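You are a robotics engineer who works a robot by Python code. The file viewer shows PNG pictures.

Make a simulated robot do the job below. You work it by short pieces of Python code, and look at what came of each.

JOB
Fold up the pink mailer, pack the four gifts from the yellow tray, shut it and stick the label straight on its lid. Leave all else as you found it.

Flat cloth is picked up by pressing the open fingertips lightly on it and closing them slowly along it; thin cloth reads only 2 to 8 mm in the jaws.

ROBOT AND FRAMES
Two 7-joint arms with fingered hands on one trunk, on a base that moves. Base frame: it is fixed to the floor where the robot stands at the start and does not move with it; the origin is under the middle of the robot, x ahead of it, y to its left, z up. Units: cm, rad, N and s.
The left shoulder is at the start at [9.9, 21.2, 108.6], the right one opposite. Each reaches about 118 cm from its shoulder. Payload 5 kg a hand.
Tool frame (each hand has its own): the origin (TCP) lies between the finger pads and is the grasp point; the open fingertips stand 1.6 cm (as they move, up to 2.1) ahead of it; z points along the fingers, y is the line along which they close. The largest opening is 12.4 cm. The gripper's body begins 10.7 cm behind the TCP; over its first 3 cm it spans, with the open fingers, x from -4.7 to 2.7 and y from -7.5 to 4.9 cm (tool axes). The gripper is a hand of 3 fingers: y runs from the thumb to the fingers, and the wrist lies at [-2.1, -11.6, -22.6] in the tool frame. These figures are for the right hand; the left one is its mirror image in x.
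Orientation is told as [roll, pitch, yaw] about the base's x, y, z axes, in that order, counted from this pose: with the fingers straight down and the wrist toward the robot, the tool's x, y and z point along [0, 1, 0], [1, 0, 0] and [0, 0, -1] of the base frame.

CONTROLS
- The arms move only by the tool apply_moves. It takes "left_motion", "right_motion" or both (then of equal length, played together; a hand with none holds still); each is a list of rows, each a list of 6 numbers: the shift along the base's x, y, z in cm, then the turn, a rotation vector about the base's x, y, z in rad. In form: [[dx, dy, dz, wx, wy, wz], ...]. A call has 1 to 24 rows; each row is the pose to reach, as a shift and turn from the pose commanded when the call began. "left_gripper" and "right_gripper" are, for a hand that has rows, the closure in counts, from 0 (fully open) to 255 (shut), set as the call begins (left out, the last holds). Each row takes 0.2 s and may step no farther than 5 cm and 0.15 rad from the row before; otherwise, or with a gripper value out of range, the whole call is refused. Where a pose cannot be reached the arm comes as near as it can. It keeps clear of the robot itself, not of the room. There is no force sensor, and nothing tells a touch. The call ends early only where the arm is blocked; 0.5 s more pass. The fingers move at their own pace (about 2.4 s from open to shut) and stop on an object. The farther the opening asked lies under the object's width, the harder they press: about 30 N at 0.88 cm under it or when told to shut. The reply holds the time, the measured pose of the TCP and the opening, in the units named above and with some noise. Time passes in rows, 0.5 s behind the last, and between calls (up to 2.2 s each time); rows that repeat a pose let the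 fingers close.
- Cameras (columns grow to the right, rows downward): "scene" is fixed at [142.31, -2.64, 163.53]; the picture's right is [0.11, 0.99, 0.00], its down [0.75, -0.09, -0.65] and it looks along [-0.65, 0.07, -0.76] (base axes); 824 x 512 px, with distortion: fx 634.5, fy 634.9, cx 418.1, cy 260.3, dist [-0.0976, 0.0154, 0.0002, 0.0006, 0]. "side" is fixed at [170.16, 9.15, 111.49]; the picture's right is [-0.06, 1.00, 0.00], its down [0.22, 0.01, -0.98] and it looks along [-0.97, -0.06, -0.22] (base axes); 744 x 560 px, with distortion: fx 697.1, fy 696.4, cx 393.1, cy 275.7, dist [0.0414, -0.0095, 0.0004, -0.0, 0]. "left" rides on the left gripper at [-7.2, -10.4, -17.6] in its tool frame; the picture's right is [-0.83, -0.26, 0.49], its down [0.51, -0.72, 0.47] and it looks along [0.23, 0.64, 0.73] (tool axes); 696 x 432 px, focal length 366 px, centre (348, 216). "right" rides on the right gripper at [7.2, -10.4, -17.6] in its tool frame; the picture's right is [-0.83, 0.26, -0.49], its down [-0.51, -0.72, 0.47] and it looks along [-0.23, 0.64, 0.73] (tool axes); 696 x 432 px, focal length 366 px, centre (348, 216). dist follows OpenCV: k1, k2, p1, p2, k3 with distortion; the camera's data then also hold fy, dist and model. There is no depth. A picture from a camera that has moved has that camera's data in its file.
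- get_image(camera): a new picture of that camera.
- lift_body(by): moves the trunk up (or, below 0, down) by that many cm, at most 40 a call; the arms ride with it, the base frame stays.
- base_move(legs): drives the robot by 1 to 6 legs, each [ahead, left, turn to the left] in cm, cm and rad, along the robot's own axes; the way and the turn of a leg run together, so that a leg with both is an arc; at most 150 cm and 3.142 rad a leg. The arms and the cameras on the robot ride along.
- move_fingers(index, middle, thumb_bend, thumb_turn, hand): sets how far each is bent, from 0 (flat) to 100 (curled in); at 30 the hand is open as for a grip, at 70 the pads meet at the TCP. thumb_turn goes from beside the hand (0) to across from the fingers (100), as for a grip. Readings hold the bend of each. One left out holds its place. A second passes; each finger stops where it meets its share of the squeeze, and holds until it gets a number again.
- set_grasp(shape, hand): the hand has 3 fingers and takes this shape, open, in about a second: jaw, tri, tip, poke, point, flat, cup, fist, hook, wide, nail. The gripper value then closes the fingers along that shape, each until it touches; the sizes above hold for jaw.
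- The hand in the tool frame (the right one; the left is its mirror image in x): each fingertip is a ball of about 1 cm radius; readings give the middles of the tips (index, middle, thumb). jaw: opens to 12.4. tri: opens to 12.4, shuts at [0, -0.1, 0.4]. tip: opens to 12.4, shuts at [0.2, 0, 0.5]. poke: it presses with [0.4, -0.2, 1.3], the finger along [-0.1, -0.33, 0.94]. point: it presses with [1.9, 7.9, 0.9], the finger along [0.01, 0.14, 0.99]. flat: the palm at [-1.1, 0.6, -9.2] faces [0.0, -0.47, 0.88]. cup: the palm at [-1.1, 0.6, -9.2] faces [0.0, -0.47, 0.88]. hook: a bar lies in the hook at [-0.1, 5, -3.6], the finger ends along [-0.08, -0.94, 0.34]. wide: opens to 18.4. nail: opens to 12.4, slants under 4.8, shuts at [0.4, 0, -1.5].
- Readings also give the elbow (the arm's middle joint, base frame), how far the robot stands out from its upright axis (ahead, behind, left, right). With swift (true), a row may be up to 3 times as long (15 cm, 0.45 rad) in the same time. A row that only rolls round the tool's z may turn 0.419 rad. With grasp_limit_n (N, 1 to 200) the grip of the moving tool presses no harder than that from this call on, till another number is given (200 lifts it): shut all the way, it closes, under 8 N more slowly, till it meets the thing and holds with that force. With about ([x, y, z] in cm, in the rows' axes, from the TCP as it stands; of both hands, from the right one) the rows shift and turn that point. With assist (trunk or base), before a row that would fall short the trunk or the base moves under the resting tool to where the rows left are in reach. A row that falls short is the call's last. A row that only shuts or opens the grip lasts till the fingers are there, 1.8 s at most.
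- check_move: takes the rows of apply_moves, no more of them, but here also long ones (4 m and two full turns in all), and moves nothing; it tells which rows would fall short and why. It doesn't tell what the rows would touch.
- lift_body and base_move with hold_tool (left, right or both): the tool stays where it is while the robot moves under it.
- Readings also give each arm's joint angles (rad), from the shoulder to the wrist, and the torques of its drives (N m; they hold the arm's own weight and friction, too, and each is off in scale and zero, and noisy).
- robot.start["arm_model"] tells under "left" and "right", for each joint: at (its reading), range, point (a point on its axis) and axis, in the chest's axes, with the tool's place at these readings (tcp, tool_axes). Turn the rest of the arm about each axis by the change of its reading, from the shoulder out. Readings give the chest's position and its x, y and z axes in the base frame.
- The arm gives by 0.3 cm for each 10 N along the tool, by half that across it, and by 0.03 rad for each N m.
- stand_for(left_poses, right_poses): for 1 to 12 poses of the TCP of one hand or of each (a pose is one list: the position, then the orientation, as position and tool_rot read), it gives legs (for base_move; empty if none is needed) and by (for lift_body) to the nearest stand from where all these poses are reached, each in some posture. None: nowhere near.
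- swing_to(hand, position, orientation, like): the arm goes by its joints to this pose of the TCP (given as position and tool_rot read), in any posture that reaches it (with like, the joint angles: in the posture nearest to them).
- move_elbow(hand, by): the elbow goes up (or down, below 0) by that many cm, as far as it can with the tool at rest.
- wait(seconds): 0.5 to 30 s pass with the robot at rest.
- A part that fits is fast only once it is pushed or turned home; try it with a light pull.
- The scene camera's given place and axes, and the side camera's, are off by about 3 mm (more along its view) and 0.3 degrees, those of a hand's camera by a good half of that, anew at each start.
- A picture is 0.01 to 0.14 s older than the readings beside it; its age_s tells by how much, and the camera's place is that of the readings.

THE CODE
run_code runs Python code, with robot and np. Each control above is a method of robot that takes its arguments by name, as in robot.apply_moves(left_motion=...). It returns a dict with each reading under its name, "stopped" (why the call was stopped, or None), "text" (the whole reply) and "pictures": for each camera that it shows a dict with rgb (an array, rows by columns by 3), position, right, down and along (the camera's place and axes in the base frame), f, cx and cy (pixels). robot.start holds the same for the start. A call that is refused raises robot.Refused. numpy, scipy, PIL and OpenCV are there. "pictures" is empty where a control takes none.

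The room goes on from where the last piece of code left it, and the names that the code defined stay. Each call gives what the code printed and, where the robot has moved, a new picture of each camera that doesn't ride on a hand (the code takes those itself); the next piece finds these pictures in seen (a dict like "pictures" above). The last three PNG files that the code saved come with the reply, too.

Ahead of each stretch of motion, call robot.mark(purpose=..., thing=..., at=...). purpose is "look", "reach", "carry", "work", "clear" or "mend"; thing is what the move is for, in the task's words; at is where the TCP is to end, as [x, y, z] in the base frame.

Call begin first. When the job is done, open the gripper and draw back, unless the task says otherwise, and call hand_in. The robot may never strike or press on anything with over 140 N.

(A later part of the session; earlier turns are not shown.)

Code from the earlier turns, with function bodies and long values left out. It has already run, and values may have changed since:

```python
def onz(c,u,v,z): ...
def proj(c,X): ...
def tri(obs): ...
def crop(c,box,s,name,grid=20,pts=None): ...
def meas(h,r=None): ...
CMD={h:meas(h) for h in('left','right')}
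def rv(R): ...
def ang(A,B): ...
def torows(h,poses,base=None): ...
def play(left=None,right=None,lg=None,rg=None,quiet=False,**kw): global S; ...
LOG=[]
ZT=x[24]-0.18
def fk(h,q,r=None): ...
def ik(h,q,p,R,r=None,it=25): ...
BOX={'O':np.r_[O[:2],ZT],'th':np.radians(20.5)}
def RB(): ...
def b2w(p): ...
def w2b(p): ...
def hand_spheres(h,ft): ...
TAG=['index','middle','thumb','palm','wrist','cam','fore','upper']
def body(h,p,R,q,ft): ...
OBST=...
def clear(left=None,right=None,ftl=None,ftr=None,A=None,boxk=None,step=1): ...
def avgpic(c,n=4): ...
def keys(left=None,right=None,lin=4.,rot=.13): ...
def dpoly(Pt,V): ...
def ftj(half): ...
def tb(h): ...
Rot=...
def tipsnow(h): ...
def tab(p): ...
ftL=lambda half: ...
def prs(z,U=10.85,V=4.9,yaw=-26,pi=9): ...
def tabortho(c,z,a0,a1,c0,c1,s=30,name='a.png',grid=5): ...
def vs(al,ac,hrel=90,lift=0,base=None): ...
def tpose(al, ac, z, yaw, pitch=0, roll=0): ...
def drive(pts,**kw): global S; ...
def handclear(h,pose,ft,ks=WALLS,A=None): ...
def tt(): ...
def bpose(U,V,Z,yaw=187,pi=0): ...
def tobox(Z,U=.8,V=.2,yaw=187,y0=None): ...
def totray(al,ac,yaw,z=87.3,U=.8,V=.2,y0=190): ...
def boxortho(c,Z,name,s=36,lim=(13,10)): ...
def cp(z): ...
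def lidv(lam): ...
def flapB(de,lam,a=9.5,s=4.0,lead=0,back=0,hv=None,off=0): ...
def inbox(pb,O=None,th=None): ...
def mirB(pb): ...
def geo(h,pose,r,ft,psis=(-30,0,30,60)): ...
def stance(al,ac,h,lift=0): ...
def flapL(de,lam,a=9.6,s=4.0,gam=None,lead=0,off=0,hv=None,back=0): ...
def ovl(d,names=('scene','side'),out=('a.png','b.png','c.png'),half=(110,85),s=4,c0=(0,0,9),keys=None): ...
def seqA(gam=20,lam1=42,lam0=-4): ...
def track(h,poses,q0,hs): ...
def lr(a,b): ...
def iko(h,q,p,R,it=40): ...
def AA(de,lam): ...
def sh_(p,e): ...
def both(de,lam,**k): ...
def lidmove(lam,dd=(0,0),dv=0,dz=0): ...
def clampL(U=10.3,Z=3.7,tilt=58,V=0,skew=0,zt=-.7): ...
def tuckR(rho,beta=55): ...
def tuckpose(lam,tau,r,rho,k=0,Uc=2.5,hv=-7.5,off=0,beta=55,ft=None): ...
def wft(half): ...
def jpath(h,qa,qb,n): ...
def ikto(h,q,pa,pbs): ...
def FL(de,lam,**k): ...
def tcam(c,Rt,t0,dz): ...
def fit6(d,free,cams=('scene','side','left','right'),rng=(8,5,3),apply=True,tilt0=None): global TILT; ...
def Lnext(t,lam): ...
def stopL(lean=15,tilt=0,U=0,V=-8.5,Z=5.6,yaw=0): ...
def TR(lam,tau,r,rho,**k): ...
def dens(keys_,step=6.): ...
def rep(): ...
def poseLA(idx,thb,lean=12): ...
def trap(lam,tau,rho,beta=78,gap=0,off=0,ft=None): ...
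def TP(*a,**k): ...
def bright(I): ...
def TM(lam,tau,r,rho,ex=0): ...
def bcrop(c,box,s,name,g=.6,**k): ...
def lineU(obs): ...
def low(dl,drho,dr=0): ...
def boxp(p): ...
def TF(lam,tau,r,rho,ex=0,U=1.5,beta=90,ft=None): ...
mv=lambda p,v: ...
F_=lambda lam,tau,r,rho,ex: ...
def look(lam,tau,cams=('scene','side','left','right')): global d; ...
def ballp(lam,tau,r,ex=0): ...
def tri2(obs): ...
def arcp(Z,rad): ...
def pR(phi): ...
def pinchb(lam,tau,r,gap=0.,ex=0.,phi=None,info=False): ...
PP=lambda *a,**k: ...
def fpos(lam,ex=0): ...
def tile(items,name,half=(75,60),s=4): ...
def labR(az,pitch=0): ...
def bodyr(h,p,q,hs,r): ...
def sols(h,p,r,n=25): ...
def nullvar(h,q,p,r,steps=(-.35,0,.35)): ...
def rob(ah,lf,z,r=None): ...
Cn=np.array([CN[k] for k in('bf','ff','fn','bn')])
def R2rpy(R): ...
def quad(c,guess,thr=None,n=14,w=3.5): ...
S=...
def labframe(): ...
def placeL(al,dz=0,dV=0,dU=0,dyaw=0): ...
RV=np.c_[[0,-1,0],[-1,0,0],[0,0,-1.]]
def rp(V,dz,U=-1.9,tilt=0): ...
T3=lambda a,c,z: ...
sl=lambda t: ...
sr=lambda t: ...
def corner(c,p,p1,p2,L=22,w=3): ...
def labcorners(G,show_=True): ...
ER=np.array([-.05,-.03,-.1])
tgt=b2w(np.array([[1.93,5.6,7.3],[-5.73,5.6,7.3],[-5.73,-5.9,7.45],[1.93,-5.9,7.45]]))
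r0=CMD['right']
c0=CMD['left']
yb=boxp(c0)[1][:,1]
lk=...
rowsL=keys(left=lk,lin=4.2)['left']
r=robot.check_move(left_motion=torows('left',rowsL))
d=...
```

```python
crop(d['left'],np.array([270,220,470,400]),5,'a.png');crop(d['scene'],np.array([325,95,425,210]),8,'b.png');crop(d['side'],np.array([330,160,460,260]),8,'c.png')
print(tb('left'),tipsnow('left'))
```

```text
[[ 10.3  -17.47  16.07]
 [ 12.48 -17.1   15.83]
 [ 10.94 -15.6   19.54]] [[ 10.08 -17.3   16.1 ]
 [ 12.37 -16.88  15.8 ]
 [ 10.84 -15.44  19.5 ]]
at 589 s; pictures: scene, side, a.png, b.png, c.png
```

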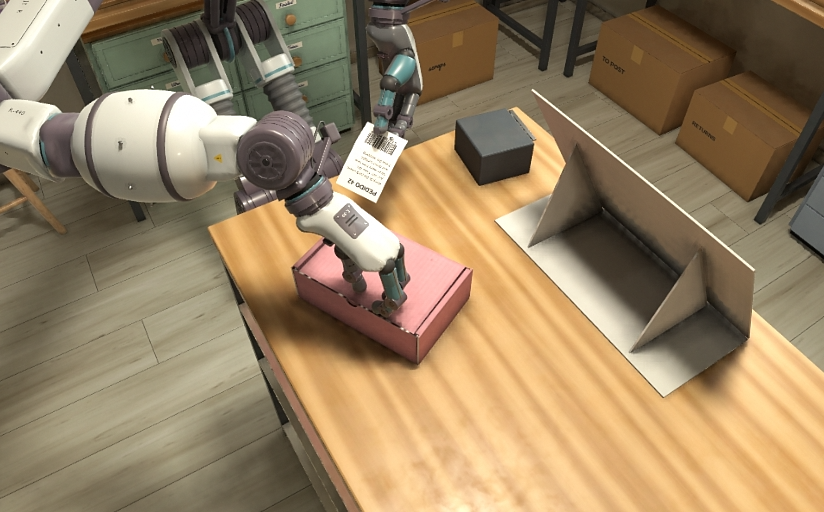

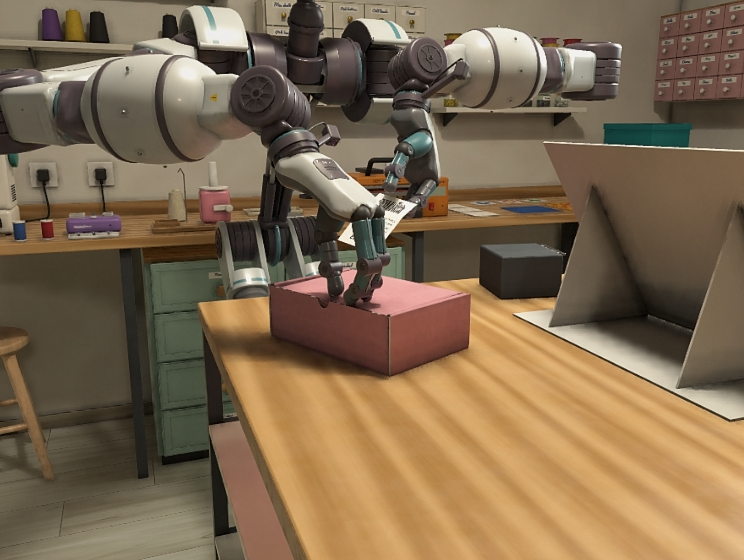

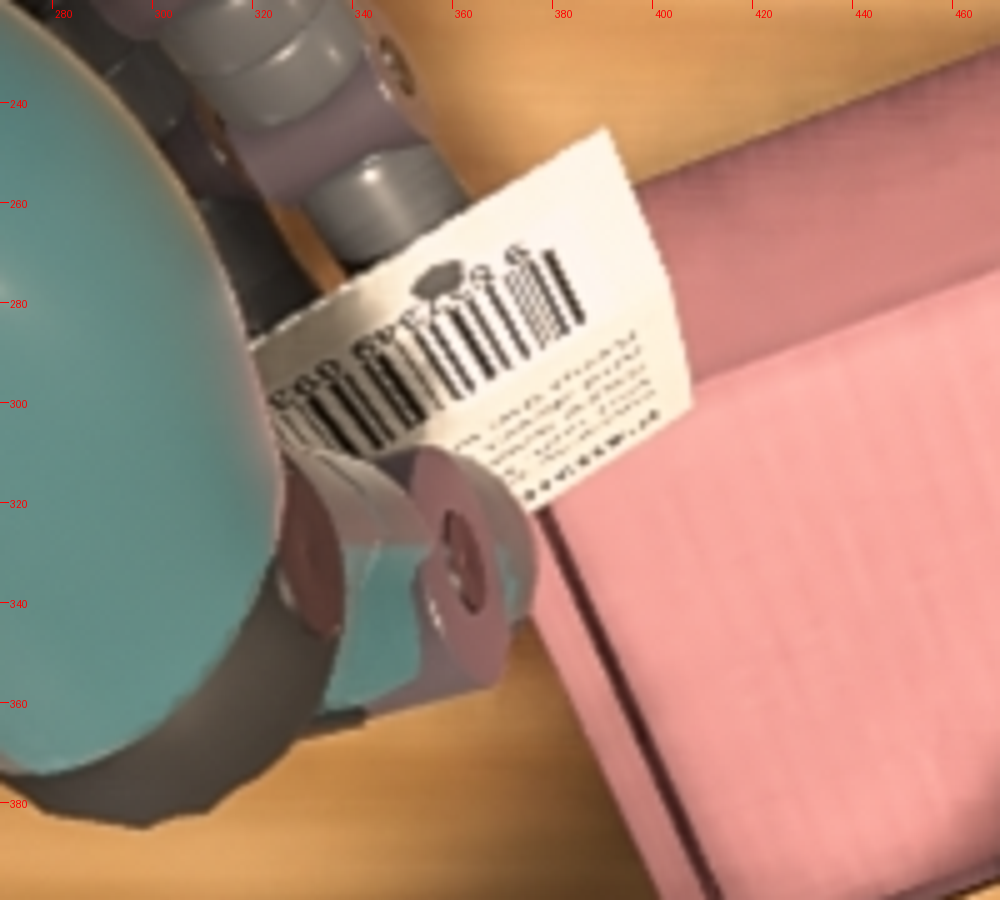

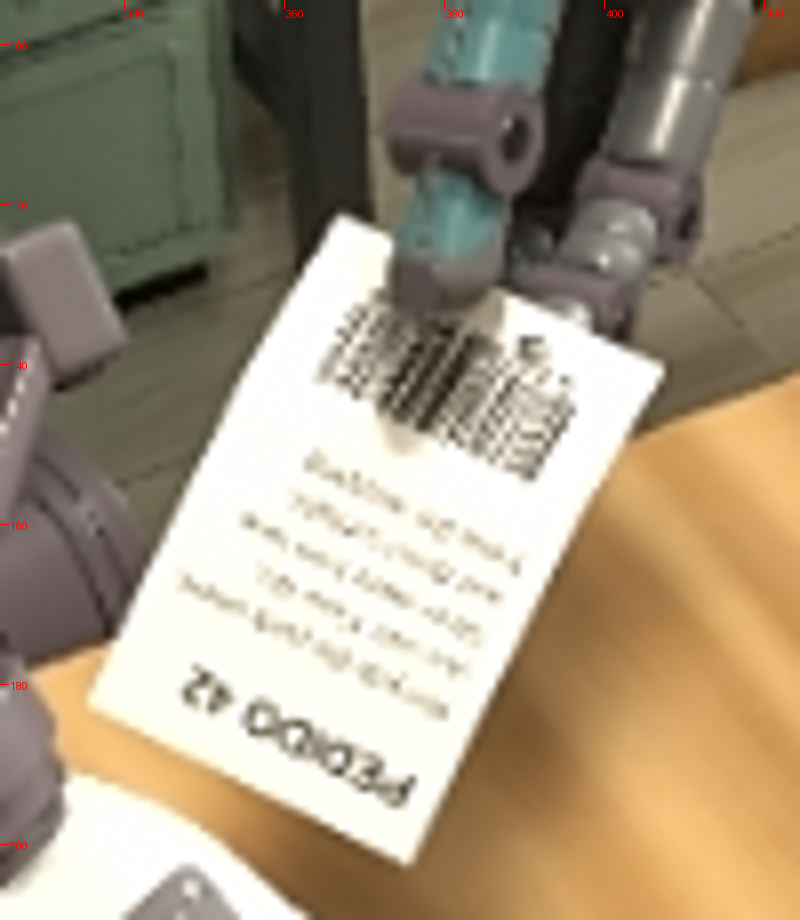

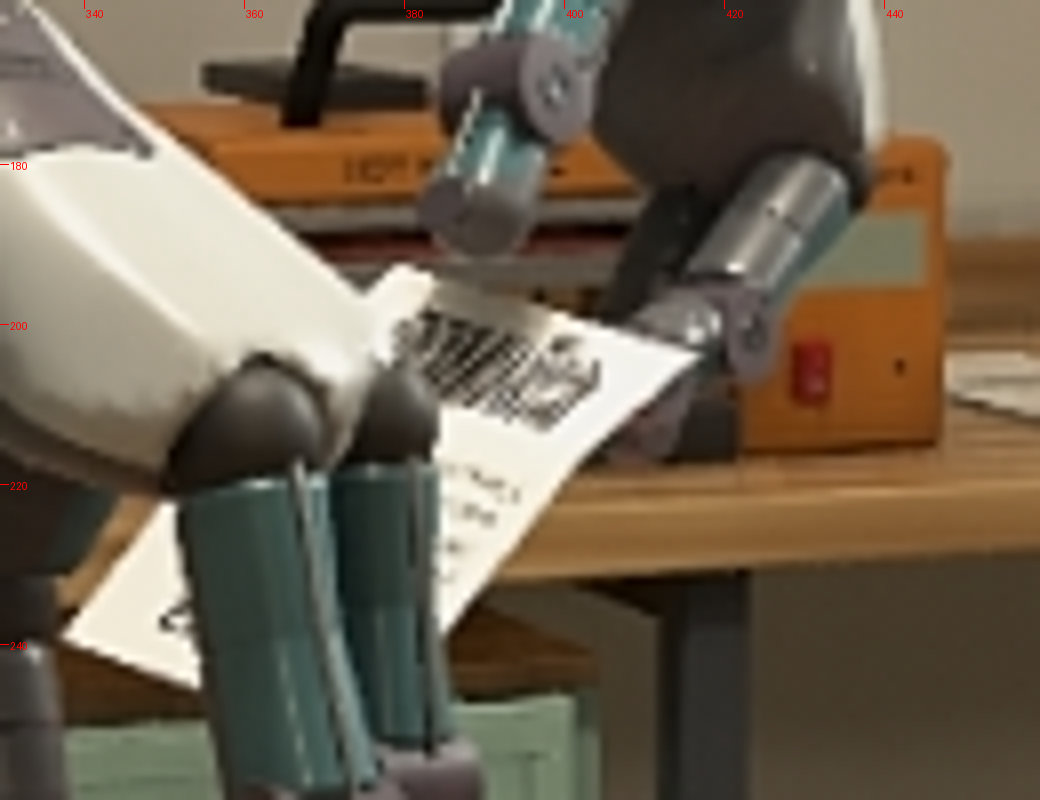

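```python
def force(h,Sa,Sb):
    q=np.array(Sb[h+'_joint angles']);pp,RR,pts,axs=fk(h,q,Sb);J=np.cross(axs,(pp-pts)/100)
    dt=np.array(Sb[h+'_joint torques'])-Sa[h+'_joint torques'];w=np.array([1,1,1,1,3,3,3.]);return np.linalg.lstsq(J*w[:,None],dt*w,rcond=None)[0].round(1),dt.round(2)
for i in range(-6,0): print(LOG[i]['S']['time'],LOG[i]['S']['right_joint torques'],LOG[i]['S']['right_position'])
print(force('right',LOG[-3]['S'],LOG[-2]['S']),force('right',LOG[-3]['S'],LOG[-1]['S']))
d={c:avgpic(c,5) for c in ('scene','side','right','left')};d['S']=S;LOG.append(d)
crop(d['scene'],np.array([280,190,490,375]),5,'a.png',pts=proj(d['scene'],Cn));crop(d['side'],np.array([255,240,480,385]),4.6,'b.png',pts=proj(d['side'],Cn));crop(d['left'],np.array([300,200,696,432]),2.8,'c.png',pts=proj(d['left'],Cn))
```

```text
579.8 [28.62, 1.69, 20.51, 1.24, -0.62, 0.86, 0.06] [56.92, -3.66, 103.98]
579.8 [28.62, 1.69, 20.51, 1.24, -0.62, 0.86, 0.06] [56.92, -3.66, 103.98]
583.7 [31.62, 3.58, 24.38, 4.46, -0.27, 0.97, 0.05] [83.21, -9.76, 97.32]
585.0 [37.2, 2.41, 26.47, 6.38, -0.37, 1.02, 0.17] [84.5, -2.3, 92.6]
586.0 [31.54, 2.98, 20.3, 4.64, -0.13, 0.35, -0.1] [84.78, -2.09, 90.88]
588.9 [29.8, 4.57, 18.16, 5.63, 0.01, -0.25, 0.03] [84.88, -2.02, 90.9]
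(array([ 1.2,  0.5, -9.2]), array([-5.66,  0.57, -6.17, -1.74,  0.24, -0.67, -0.27])) (array([ -0.4,  -2. , -10.5]), array([-7.4 ,  2.16, -8.31, -0.75,  0.38, -1.27, -0.14]))
at 589 s; pictures: a.png, b.png, c.png
```

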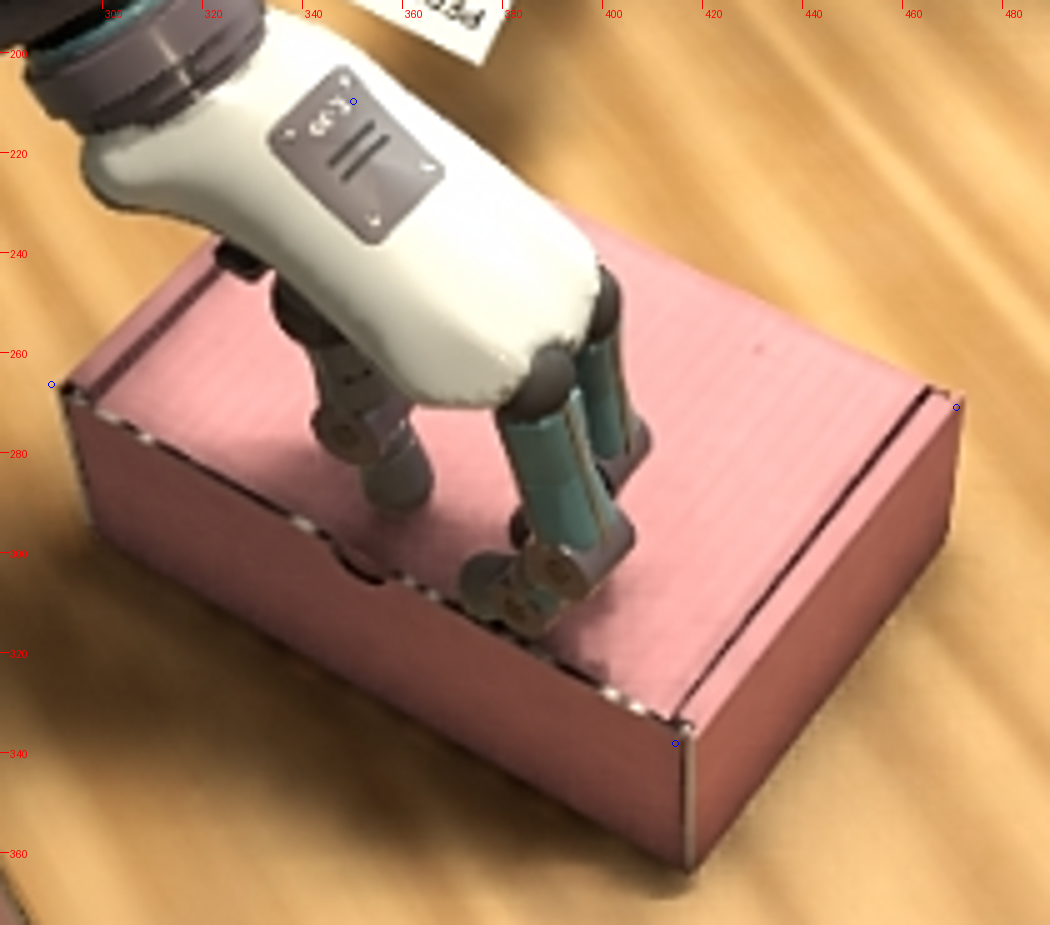

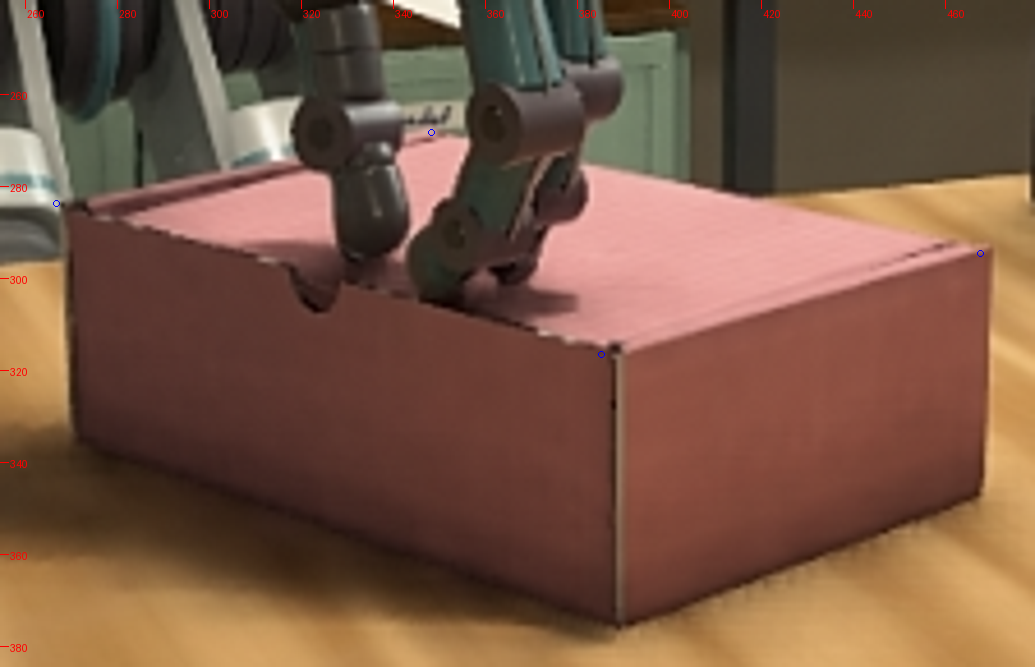

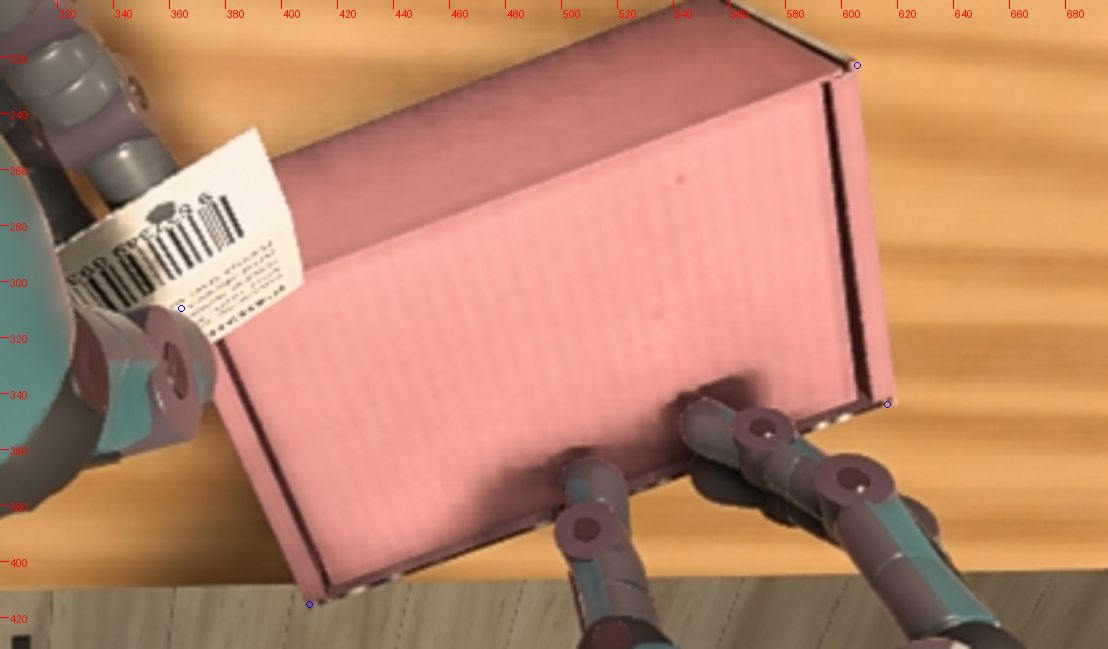

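```python
CN={}
for nm,o in dict(ff=[('scene',291.3,266.3),('side',268.3,283.7),('left',411.3,415.5)],fn=[('scene',417.3,336.5),('side',389,315.3),('left',619.3,343)],bn=[('scene',472.3,269),('side',470,292.7),('left',604.8,220)]).items():
    X,e=tri([(d[c],u,v) for c,u,v in o]);CN[nm]=X;print(nm,w2b(X).round(2),e)
v=CN['ff']-CN['fn'];print(np.degrees(np.arctan2(v[1],v[0])),np.degrees(BOX['th']))
pm=meas('left');LT={}
for nm,o in dict(A=[('scene',335.3,182.3),('side',337.2,238.7)],B=[('scene',375.8,202.4),('left',408.3,300.5)],C=[('scene',407.5,140.7),('side',416.6,203.5),('left',390.5,244.8)],D=[('scene',367,121),('side',379.5,192.3)],kB=[('side',402,217.5),('left',403.3,275)]).items():
    X,e=tri([(d[c],u,v) for c,u,v in o]);LT[nm]=(X-pm[0])@pm[1];print(nm,w2b(X).round(2),e,'tool',LT[nm].round(2))
print([round(float(np.linalg.norm(LT[a]-LT[b])),2) for a,b in(('A','B'),('C','D'),('B','C'),('A','D'),('C','kB'))])
```

```text
ff [11.47  7.45  7.54] [0.03, 0.06, 0.08]
fn [-11.81   7.16   7.54] [0.02, 0.08, 0.09]
bn [-11.69  -7.91   7.48] [0.06, 0.08, 0.1]
-130.48396962224882 -131.2
A [14.81 -8.03 11.57] [0.02, 0.02] tool [6.31 1.51 9.38]
B [ 7.47 -9.01 10.26] [0.11, 0.11] tool [-0.89  2.91 11.05]
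C [  7.46 -18.16  16.84] [0.05, 0.06, 0.11] tool [-3.73  1.47  0.23]
D [ 14.91 -17.33  18.13] [0.03, 0.03] tool [ 3.54  0.17 -1.57]
kB [  7.32 -14.7   15.01] [0.09, 0.09] tool [-2.86  1.44  4.05]
[7.52, 7.6, 11.28, 11.37, 3.92]
at 589 s; pictures: none, as the robot has not moved
```

```python
BOX['O']=BOX['O']+RB()@np.array([-.07,-.2,0]);BOX['th']=np.radians(-130.47)
def setlab(LT):
    global s3,a3,H3
    s3=(LT['B']-LT['A']+LT['C']-LT['D']);s3/=np.linalg.norm(s3);a3=LT['kB']-LT['C'];a3-=s3*(a3@s3);a3/=np.linalg.norm(a3);H3=(LT['C']+LT['D'])/2+3.83*a3
setlab(LT);print(s3,a3,H3)
ZL=7.35;VH=5.6-7.67
def seg3(th,V,Z,dU=0,dyaw=0):
    c,s_=np.cos(np.radians(th)),np.sin(np.radians(th));a=np.array([0,c,-s_]);s=np.array([-1.,0,0]);Rb=Rot.from_euler('z',dyaw,degrees=True).as_matrix()@np.c_[a,s,np.cross(a,s)]@np.c_[a3,s3,np.cross(a3,s3)].T
    return inbox((np.array([-1.9+dU,V,ZL+Z])-Rb@H3,Rb))
def rp2(V,dz,U=-1.9,yaw=25): return sh_(inbox((np.array([U,V,7.25+1.55+dz]),Rot.from_euler('z',yaw,degrees=True).as_matrix()@RV)),ER)
print(boxp(rp2(4,0))[1][:,1])
for th in (45,52,60):
    Lp=seg3(th,VH,.15);hs=hand_spheres('left',S['left_fingertips']);Pw=np.array([w2b(x) for x in hs[:,:3]@Lp[1].T+Lp[0]]);lo=Pw[:,2]-hs[:,3]-7.45;m=(Pw[:,1]>-8.3);print('th',th,'lowest over lid',lo[m].min().round(2),TAG[int(hs[m][lo[m].argmin(),4])],'tips',[w2b(Lp[0]+Lp[1]@np.array(f)).round(1).tolist() for f in S['left_fingertips']])
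    ql,e=ik('left',np.array(S['left_joint angles']),*Lp,it=60);bl=body('left',*Lp,ql,hs);print('  q',ql.round(2),e<3e-3,'board',round(float((dpoly(bl[:,:3],OBST['board'][0])-bl[:,3]).min()),1))
    for yaw in (0,25,50,90):
        o=[]
        for V in (4,1.0):
            Rp=rp2(V,0,yaw=yaw);qr,e=ik('right',np.array(S['right_joint angles']),*Rp,it=60);o.append(lr(bl,body('right',*Rp,qr,ftj(1.7))))
        print('   yaw',yaw,o)
```

```text
[-0.96  0.18  0.23] [ 0.23 -0.01  0.97] [0.79 0.78 3.06]
[-0.91 -0.42  0.  ]
th 45 lowest over lid -0.59 middle tips [[-3.0, -4.8, 8.9], [-0.8, -4.9, 8.3], [-1.5, -2.1, 11.5]]
  q [ 2.06  0.33 -1.72  1.67 -1.91  1.31  0.17] True board 10.8
   yaw 0 [(2.7, 'wrist', 'cam'), (0.2, 'palm', 'cam')]
   yaw 25 [(2.6, 'thumb', 'index'), (0.7, 'thumb', 'index')]
   yaw 50 [(1.3, 'thumb', 'index'), (-0.5, 'thumb', 'index')]
   yaw 90 [(0.4, 'thumb', 'middle'), (-1.8, 'thumb', 'index')]
th 52 lowest over lid 0.01 middle tips [[-3.0, -4.6, 9.2], [-0.8, -4.7, 8.6], [-1.5, -1.6, 11.5]]
  q [ 2.09  0.26 -1.75  1.6  -1.85  1.41  0.13] True board 11.7
   yaw 0 [(0.7, 'palm', 'cam'), (-1.5, 'palm', 'cam')]
   yaw 25 [(2.2, 'thumb', 'index'), (0.6, 'thumb', 'index')]
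   yaw 50 [(0.9, 'thumb', 'index'), (-0.6, 'thumb', 'index')]
   yaw 90 [(0.2, 'thumb', 'middle'), (-2.0, 'thumb', 'index')]
th 60 lowest over lid 0.52 middle tips [[-3.0, -4.3, 9.6], [-0.8, -4.6, 9.0], [-1.5, -1.1, 11.4]]
  q [ 2.12  0.18 -1.78  1.51 -1.79  1.51  0.08] True board 13.0
   yaw 0 [(-1.2, 'palm', 'cam'), (-2.9, 'wrist', 'wrist')]
   yaw 25 [(1.8, 'thumb', 'index'), (0.5, 'thumb', 'index')]
   yaw 50 [(0.5, 'thumb', 'index'), (-0.4, 'thumb', 'index')]
   yaw 90 [(-0.5, 'thumb', 'index'), (-2.0, 'thumb', 'index')]
at 589 s; pictures: none, as the robot has not moved
```

```python
EL=np.array([-.25,-.02,-.1]);ER=np.array([-.05,0,-.1])
hovL=sh_(seg3(28,5.6-7.67*np.cos(np.radians(38)),7.67*np.sin(np.radians(38))+2.0),EL);c0=CMD['left'];print(w2b(c0[0]),w2b(hovL[0]),ang(c0[1],hovL[1]))
sl=lambda t,dz=0:(c0[0]+(hovL[0]-c0[0])*t+[0,0,dz],Rot.from_rotvec(t*rv(hovL[1]@c0[1].T)).as_matrix()@c0[1])
lk=[sl(.04,.2),sl(.14,.6),sl(.3,1),sl(.48,1.2),sl(.66,1.2),sl(.82,.9),sl(.94,.4),hovL]
r0=CMD['right'];hovR=rp2(9.5,6,U=3.5,yaw=22);sr=lambda t,dz=0:(r0[0]+(hovR[0]-r0[0])*t+[0,0,dz],Rot.from_rotvec(t*rv(hovR[1]@r0[1].T)).as_matrix()@r0[1])
rk=[mv(r0,(0,0,1.2)),sr(.2,1.8),sr(.45,1.6),sr(.7,1),sr(.9,.3),hovR,hovR,hovR]
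pl=keys(left=lk,right=rk,lin=4,rot=.12);print(len(pl['left']))
r=robot.check_move(left_motion=torows('left',pl['left']),right_motion=torows('right',pl['right']));print(r['text'][:60])
clear(left=pl['left'],right=pl['right'],boxk=['lid','back'])
print([w2b(p[0]+p[1]@LT['B']).round(1).tolist() for p in pl['left']])
if r['text'].startswith('every row'):
    robot.mark(purpose='mend',thing='label',at=hovL[0].tolist())
    play(**pl,rg=228);print(S['left_fingertips'],S['right_fingertips'])
```

```text
[ 10.64 -16.32  17.93] [-1.99 -2.66 16.37] 0.20596997276827872
8
every row is in reach
left fingertips at the last pose, as n
left q [ 2.03  0.45 -1.63  1.78 -1.99  1.11  0.25] elbow [ 28.44  33.85 120.58]
right q [ 1.78  1.04 -1.25  1.75  1.46 -1.02 -0.04] elbow [ 64.14 -60.79 115.96]
{'l:lid': (4.4, 'middle', 7), 'l:back': (4.4, 'middle', 7), 'r:lid': (0.9, 'index', 0), 'L-R': (6.4, 'thumb', 'index', 7)}
[[6.7, -8.0, 10.4], [5.4, -6.6, 10.7], [3.3, -4.3, 11.0], [0.9, -1.8, 11.0], [-1.5, 0.7, 10.8], [-3.6, 3.0, 10.4], [-5.1, 4.7, 9.8], [-5.9, 5.5, 9.3]]
left [78.45  2.94 98.45] [-0.56  1.05  2.07] err [-0.16 -0.07 -0.02] 0.009 w 1.99 [63.0, 64.0, 63.0, 100.0] elb [28.59, 34.08, 120.7]
right [84.34 -9.21 96.74] [ 0.   -0.    1.26] err [-0.01 -0.15 -0.26] 0.009 w 1.42 [65.0, 66.0, 66.0, 100.0] elb [64.07, -60.92, 115.36]
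[[-0.75, 1.91, 0.45], [1.47, 2.01, 0.32], [-0.02, -2.01, 0.25]] [[0.85, 1.71, 0.51], [-1.59, 1.64, 0.37], [0.0, -1.77, 0.32]]
at 591 s; pictures: scene, side
```

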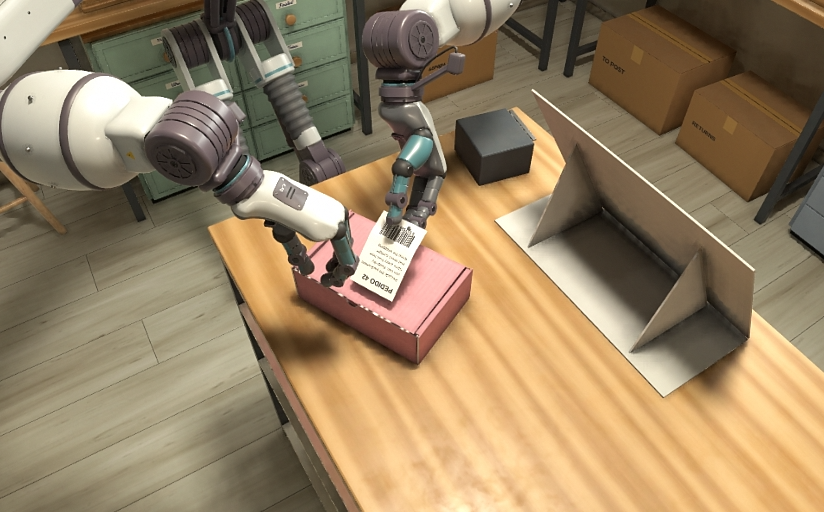

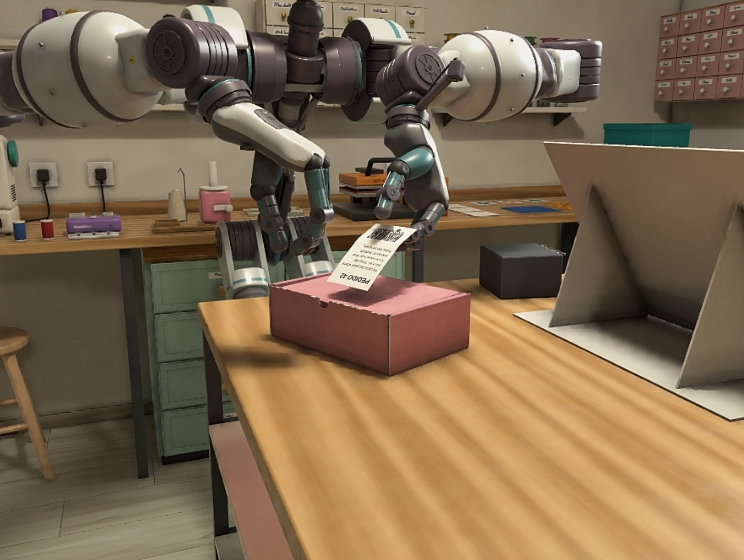

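```python
d={c:avgpic(c,5) for c in ('scene','side','right','left')};d['S']=S;LOG.append(d)
pm=meas('left');pts=np.array([pm[0]+pm[1]@LT[k] for k in 'ABCD']);print([w2b(p).round(2) for p in pts])
G={c:proj(d[c],pts) for c in('scene','side','right')}
crop(d['side'],np.array([305,205,445,310]),7,'a.png',pts=G['side']);crop(d['scene'],np.array([330,200,440,320]),7.5,'b.png',pts=G['scene']);crop(d['right'],np.array([100,40,400,340]),3.2,'c.png',pts=G['right'])
```

```text
[array([1.71, 5.57, 9.39]), array([-5.81,  5.45,  9.38]), array([-5.71, -3.71, 15.97]), array([ 1.89, -3.74, 15.93])]
at 592 s; pictures: a.png, b.png, c.png
```

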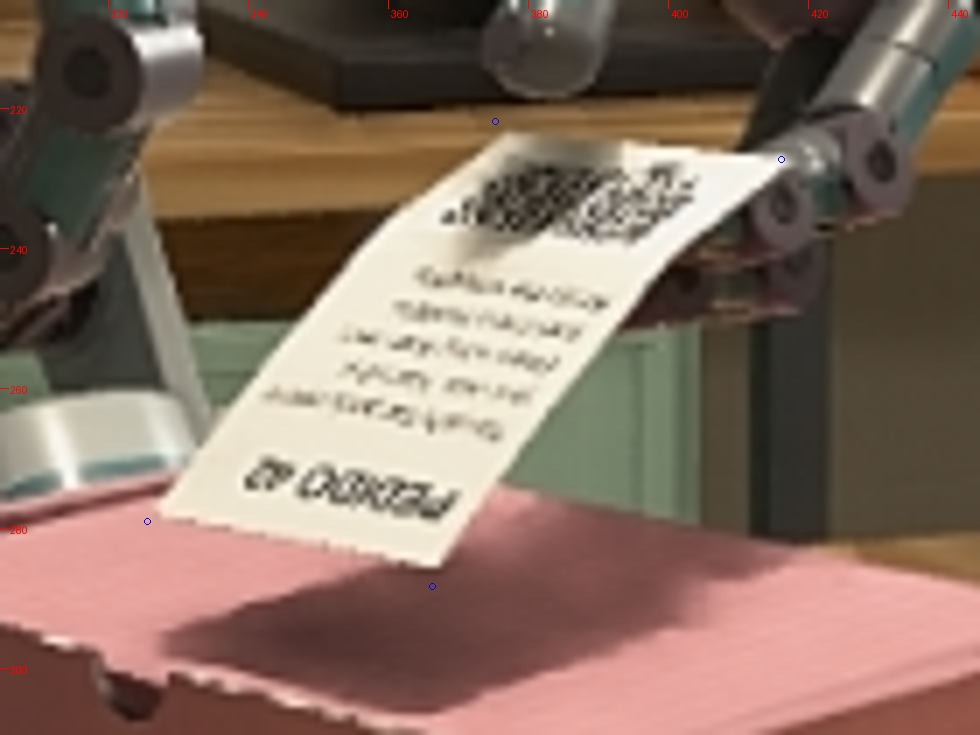

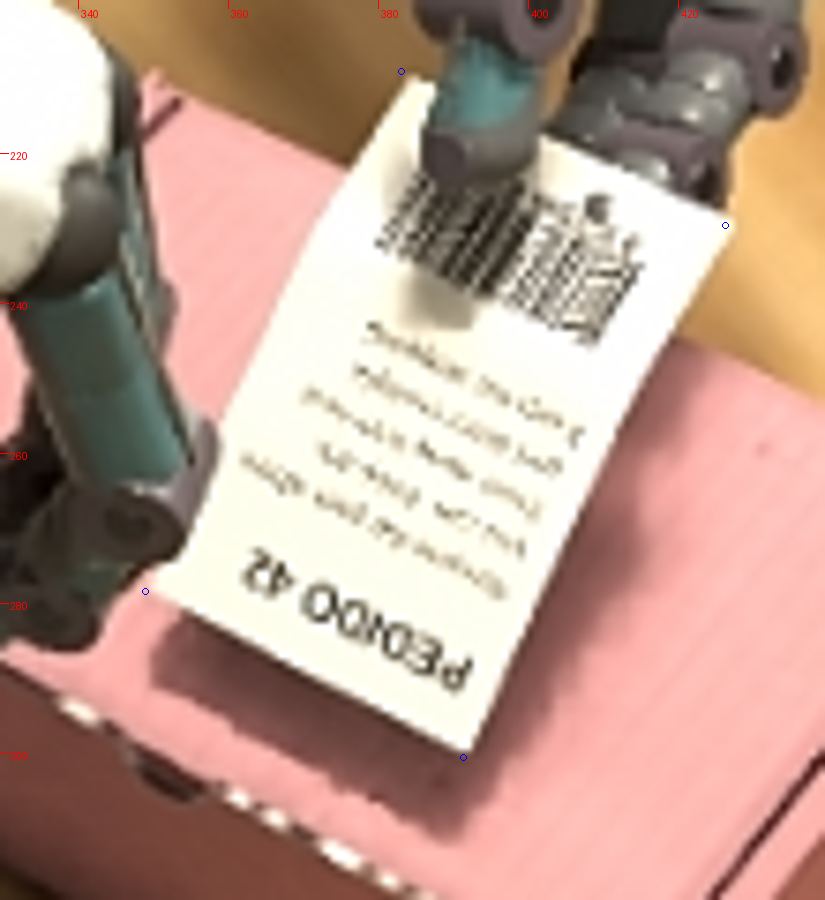

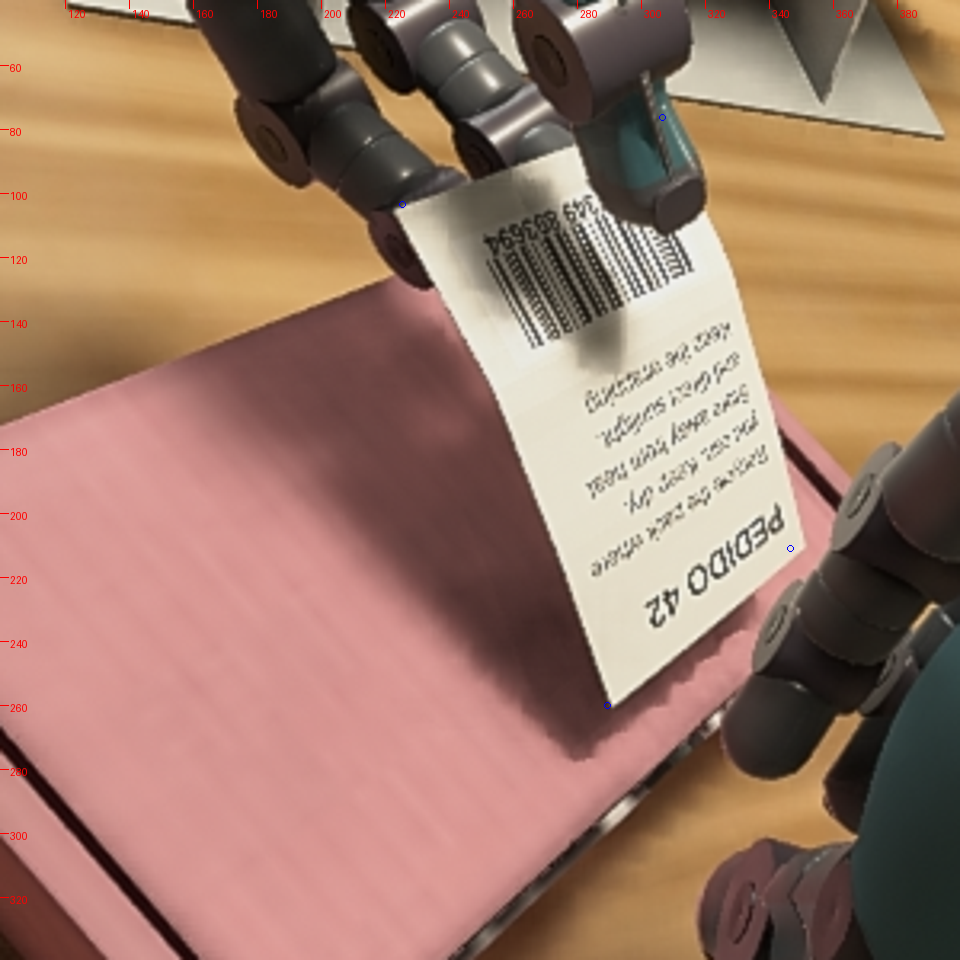

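```python
O_=dict(A=[('scene',349.4,277.8),('side',327,278),('right',290,260.3)],B=[('scene',392.3,299.5),('side',367.2,285.4),('right',351,210)],C=[('scene',427.3,228.7),('side',417.5,226.3)],D=[('scene',384.6,209.4),('side',376.7,223.3),('right',222.7,105)],kA=[('side',359.7,235),('right',254.5,163)],kB=[('side',399.5,242),('right',329,125)])
LB={}
for nm,o in O_.items():
    X,e=tri([(d[c],u,v) for c,u,v in o]);LT[nm]=(X-pm[0])@pm[1];LB[nm]=w2b(X);print(nm,w2b(X).round(2),e,'tool',LT[nm].round(2))
v=LB['A']-LB['B'];ax=LB['A']+LB['B']-LB['C']-LB['D'];print(v/np.linalg.norm(v),ax/np.linalg.norm(ax),np.linalg.norm(v))
print([w2b(onz(d['right'],u,v,ZT+7.4)).round(2) for u,v in((322,265),(292,294),(247,335))])
print(tb('left'))
```

```text
A [1.65 5.52 9.49] [0.02, 0.12, 0.13] tool [6.22 1.46 9.31]
B [-6.02  5.55  9.78] [0.08, 0.05, 0.13] tool [-1.18  2.56 11.03]
C [-5.8  -3.86 16.08] [0.0, 0.0] tool [-3.87  1.46  0.08]
D [ 1.84 -3.94 15.67] [0.06, 0.04, 0.08] tool [ 3.52  0.5  -1.63]
kA [ 1.79 -0.42 14.34] [0.23, 0.23] tool [4.29 0.01 2.03]
kB [-5.89 -0.28 14.39] [0.09, 0.09] tool [-3.04  1.27  3.94]
[ 1.   -0.   -0.04] [-0.02  0.83 -0.55] 7.668368030113146
[array([-1.54,  7.49,  7.4 ]), array([2.25, 7.56, 7.4 ]), array([6.74, 7.52, 7.4 ])]
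[[-2.99 -3.34 14.71]
 [-0.86 -3.21 14.08]
 [-1.55 -1.59 17.99]]
at 592 s; pictures: none, as the robot has not moved
```

```python
s3=(LT['B']-LT['A']+LT['C']-LT['D']);s3/=np.linalg.norm(s3);a3=LT['kB']-LT['C']+LT['kA']-LT['D'];a3-=s3*(a3@s3);a3/=np.linalg.norm(a3);H3=(LT['C']+LT['D'])/2+3.83*a3
print(s3,a3,H3,w2b(pm[0]+pm[1]@H3),np.degrees(np.arcsin(-(pm[1]@a3)[2])))
EL=meas('left')[0]-CMD['left'][0];print(EL);ZL=7.35
lk=[sh_(seg3(*a),EL) for a in((26,-.35,5.8),(29,-.45,4.7),(35,-1.2,3.5),(42,-1.75,2.2),(47,-1.95,1.3),(50,-2.0,.8))]
rk=[rp2(9,5.6,U=2.8,yaw=22),rp2(8.2,5,U=1.8,yaw=22),rp2(7.2,4.2,U=.6,yaw=22),rp2(6,3.2,U=-.6,yaw=22),rp2(4.8,2.2,U=-1.5,yaw=22),rp2(4.1,1.5,yaw=22)]
pl=keys(left=lk,right=rk,lin=4,rot=.14);print(len(pl['left']))
r=robot.check_move(left_motion=torows('left',pl['left']),right_motion=torows('right',pl['right']));print(r['text'][:60])
clear(left=pl['left'],right=pl['right'],boxk=['lid','back'])
if r['text'].startswith('every row'):
    robot.mark(purpose='carry',thing='label',at=lk[-1][0].tolist())
    play(**pl);print(tb('left'),tb('right'))
    d={c:avgpic(c,4) for c in ('scene','side','right','left')};d['S']=S;LOG.append(d)
    tgt=b2w(np.array([[1.93,5.6,7.2],[-5.73,5.6,7.2],[-5.73,-2.07,7.4],[1.93,-2.07,7.4]]))
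    crop(d['side'],np.array([295,215,455,330]),6.5,'a.png',pts=proj(d['side'],tgt));crop(d['scene'],np.array([310,200,460,340]),6.5,'b.png',pts=proj(d['scene'],tgt));crop(d['right'],np.array([120,80,440,400]),3,'c.png',pts=proj(d['right'],tgt))
```

```text
[-0.97  0.13  0.22] [ 0.21 -0.09  0.97] [0.64 0.64 2.95] [-2.03 -0.38 14.37] 23.067624243857605
[-0.16 -0.07 -0.02]
6
every row is in reach
left fingertips at the last pose, as n
left q [ 2.1   0.23 -1.75  1.56 -1.79  1.45  0.13] elbow [ 36.1   26.89 123.99]
right q [ 1.74  0.9  -1.28  1.67  1.35 -0.98  0.04] elbow [ 66.25 -54.45 113.36]
{'l:lid': (0.7, 'middle', 5), 'l:back': (0.8, 'middle', 5), 'r:lid': (1.4, 'index', 5), 'L-R': (2.2, 'thumb', 'index', 5)}
left [78.01  3.34 93.05] [-0.33  0.61  2.27] err [-0.21  0.06 -0.05] 0.011 w 2.08 [63.0, 64.0, 63.0, 100.0] elb [35.78, 27.13, 123.62]
right [83.78 -1.4  92.41] [0.   0.   1.25] err [ 0.03  0.05 -0.09] 0.006 w 1.42 [65.0, 66.0, 66.0, 100.0] elb [66.33, -54.62, 113.57]
[[-3.15 -4.64  9.68]
 [-0.78 -4.74  9.16]
 [-1.65 -1.56 11.91]] [[-3.09  2.72  9.74]
 [-4.1   4.98  9.93]
 [-0.35  4.8   9.99]]
at 593 s; pictures: scene, side, a.png, b.png, c.png
```

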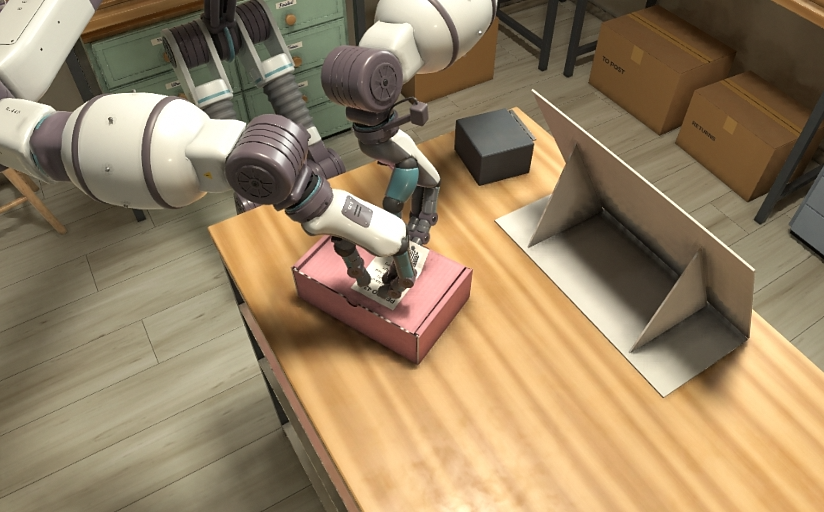

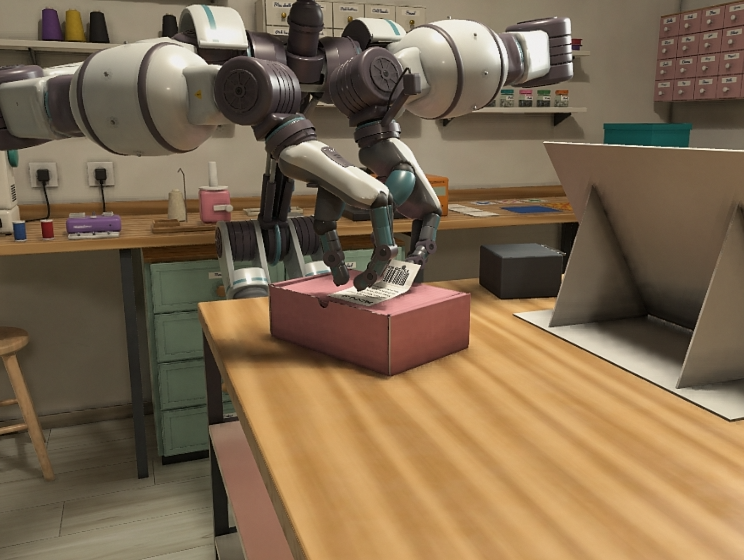

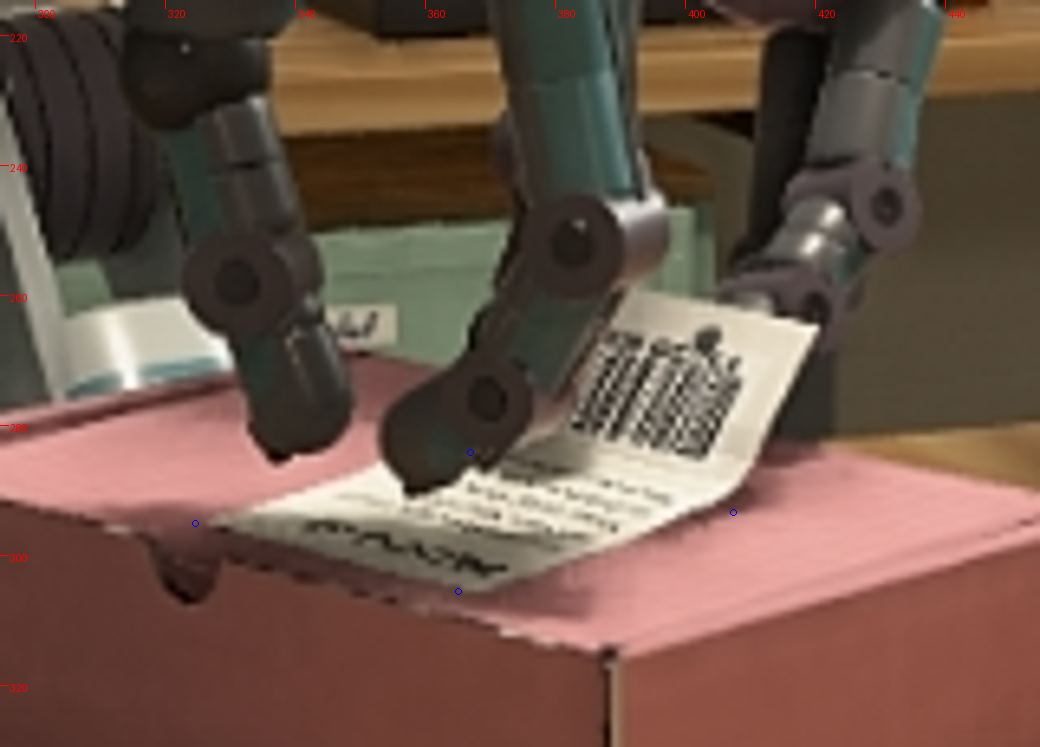

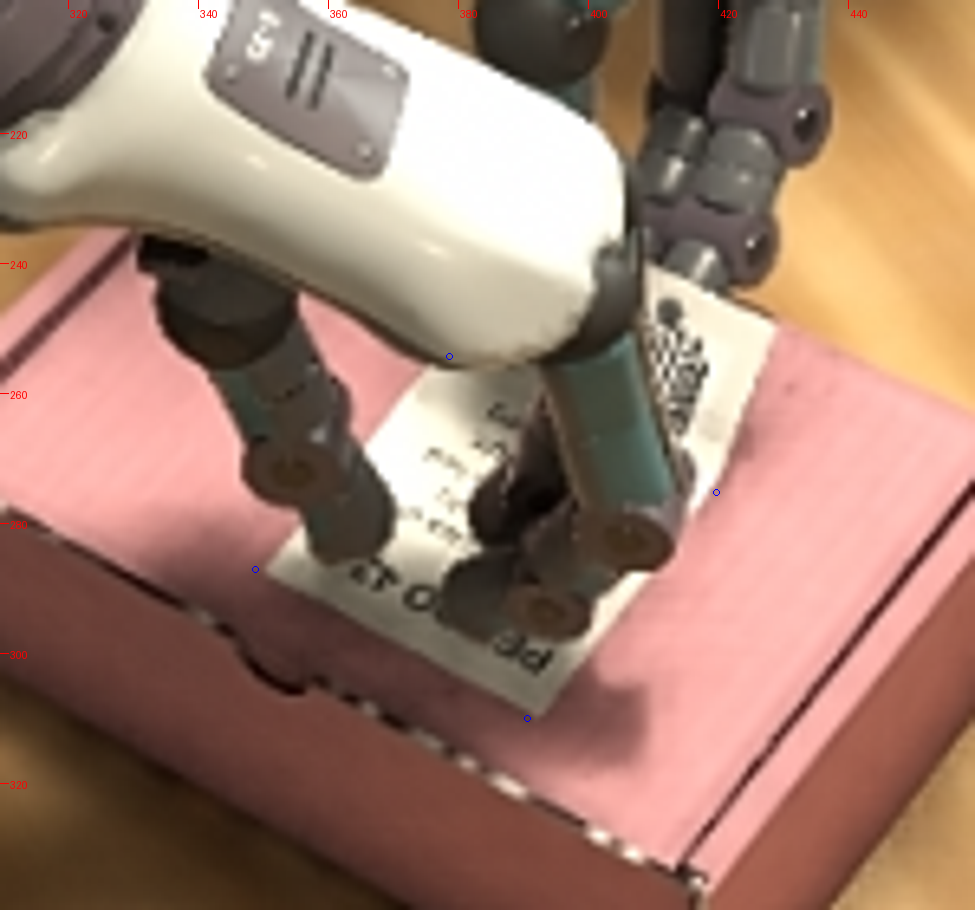

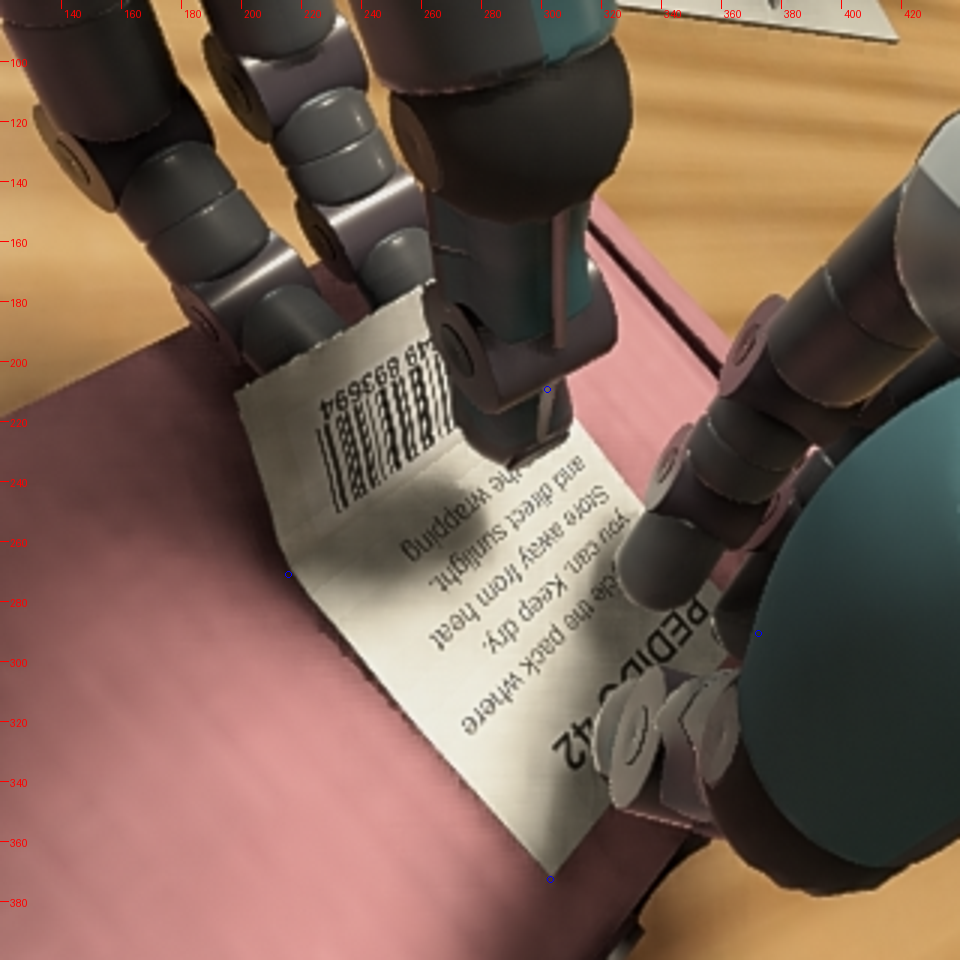

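```python
Sa=S;r0=CMD['right'];robot.mark(purpose='work',thing='label',at=mv(r0,(0,0,-2.3))[0].tolist())
play(right=[mv(r0,(0,-.05,-1.0)),mv(r0,(0,-.1,-1.7)),mv(r0,(0,-.1,-2.3))]);print(tb('right'),S['right_fingertips'],force('right',Sa,S))
d={c:avgpic(c,2) for c in ('scene','side','right','left')};d['S']=S;LOG.append(d)
crop(d['side'],np.array([295,215,455,330]),6.5,'a.png',pts=proj(d['side'],tgt));crop(d['right'],np.array([120,80,440,400]),3,'c.png',pts=proj(d['right'],tgt))
```

```text
right [83.66 -1.27 91.02] [ 0.01 -0.01  1.25] err [-0.01  0.11  0.82] 0.011 w 1.43 [67.0, 66.0, 65.0, 100.0] elb [66.28, -54.49, 112.86]
[[-3.1   2.55  8.46]
 [-4.13  4.8   8.56]
 [-0.37  4.62  8.59]] [[0.88, 1.54, 0.48], [-1.59, 1.64, 0.37], [0.0, -1.77, 0.32]] (array([ -0.5,   1. , -15. ]), array([ -9.1 ,  -0.31, -11.5 ,  -1.31,   0.08,  -1.36,  -0.21]))
at 594 s; pictures: scene, side, a.png, c.png
```

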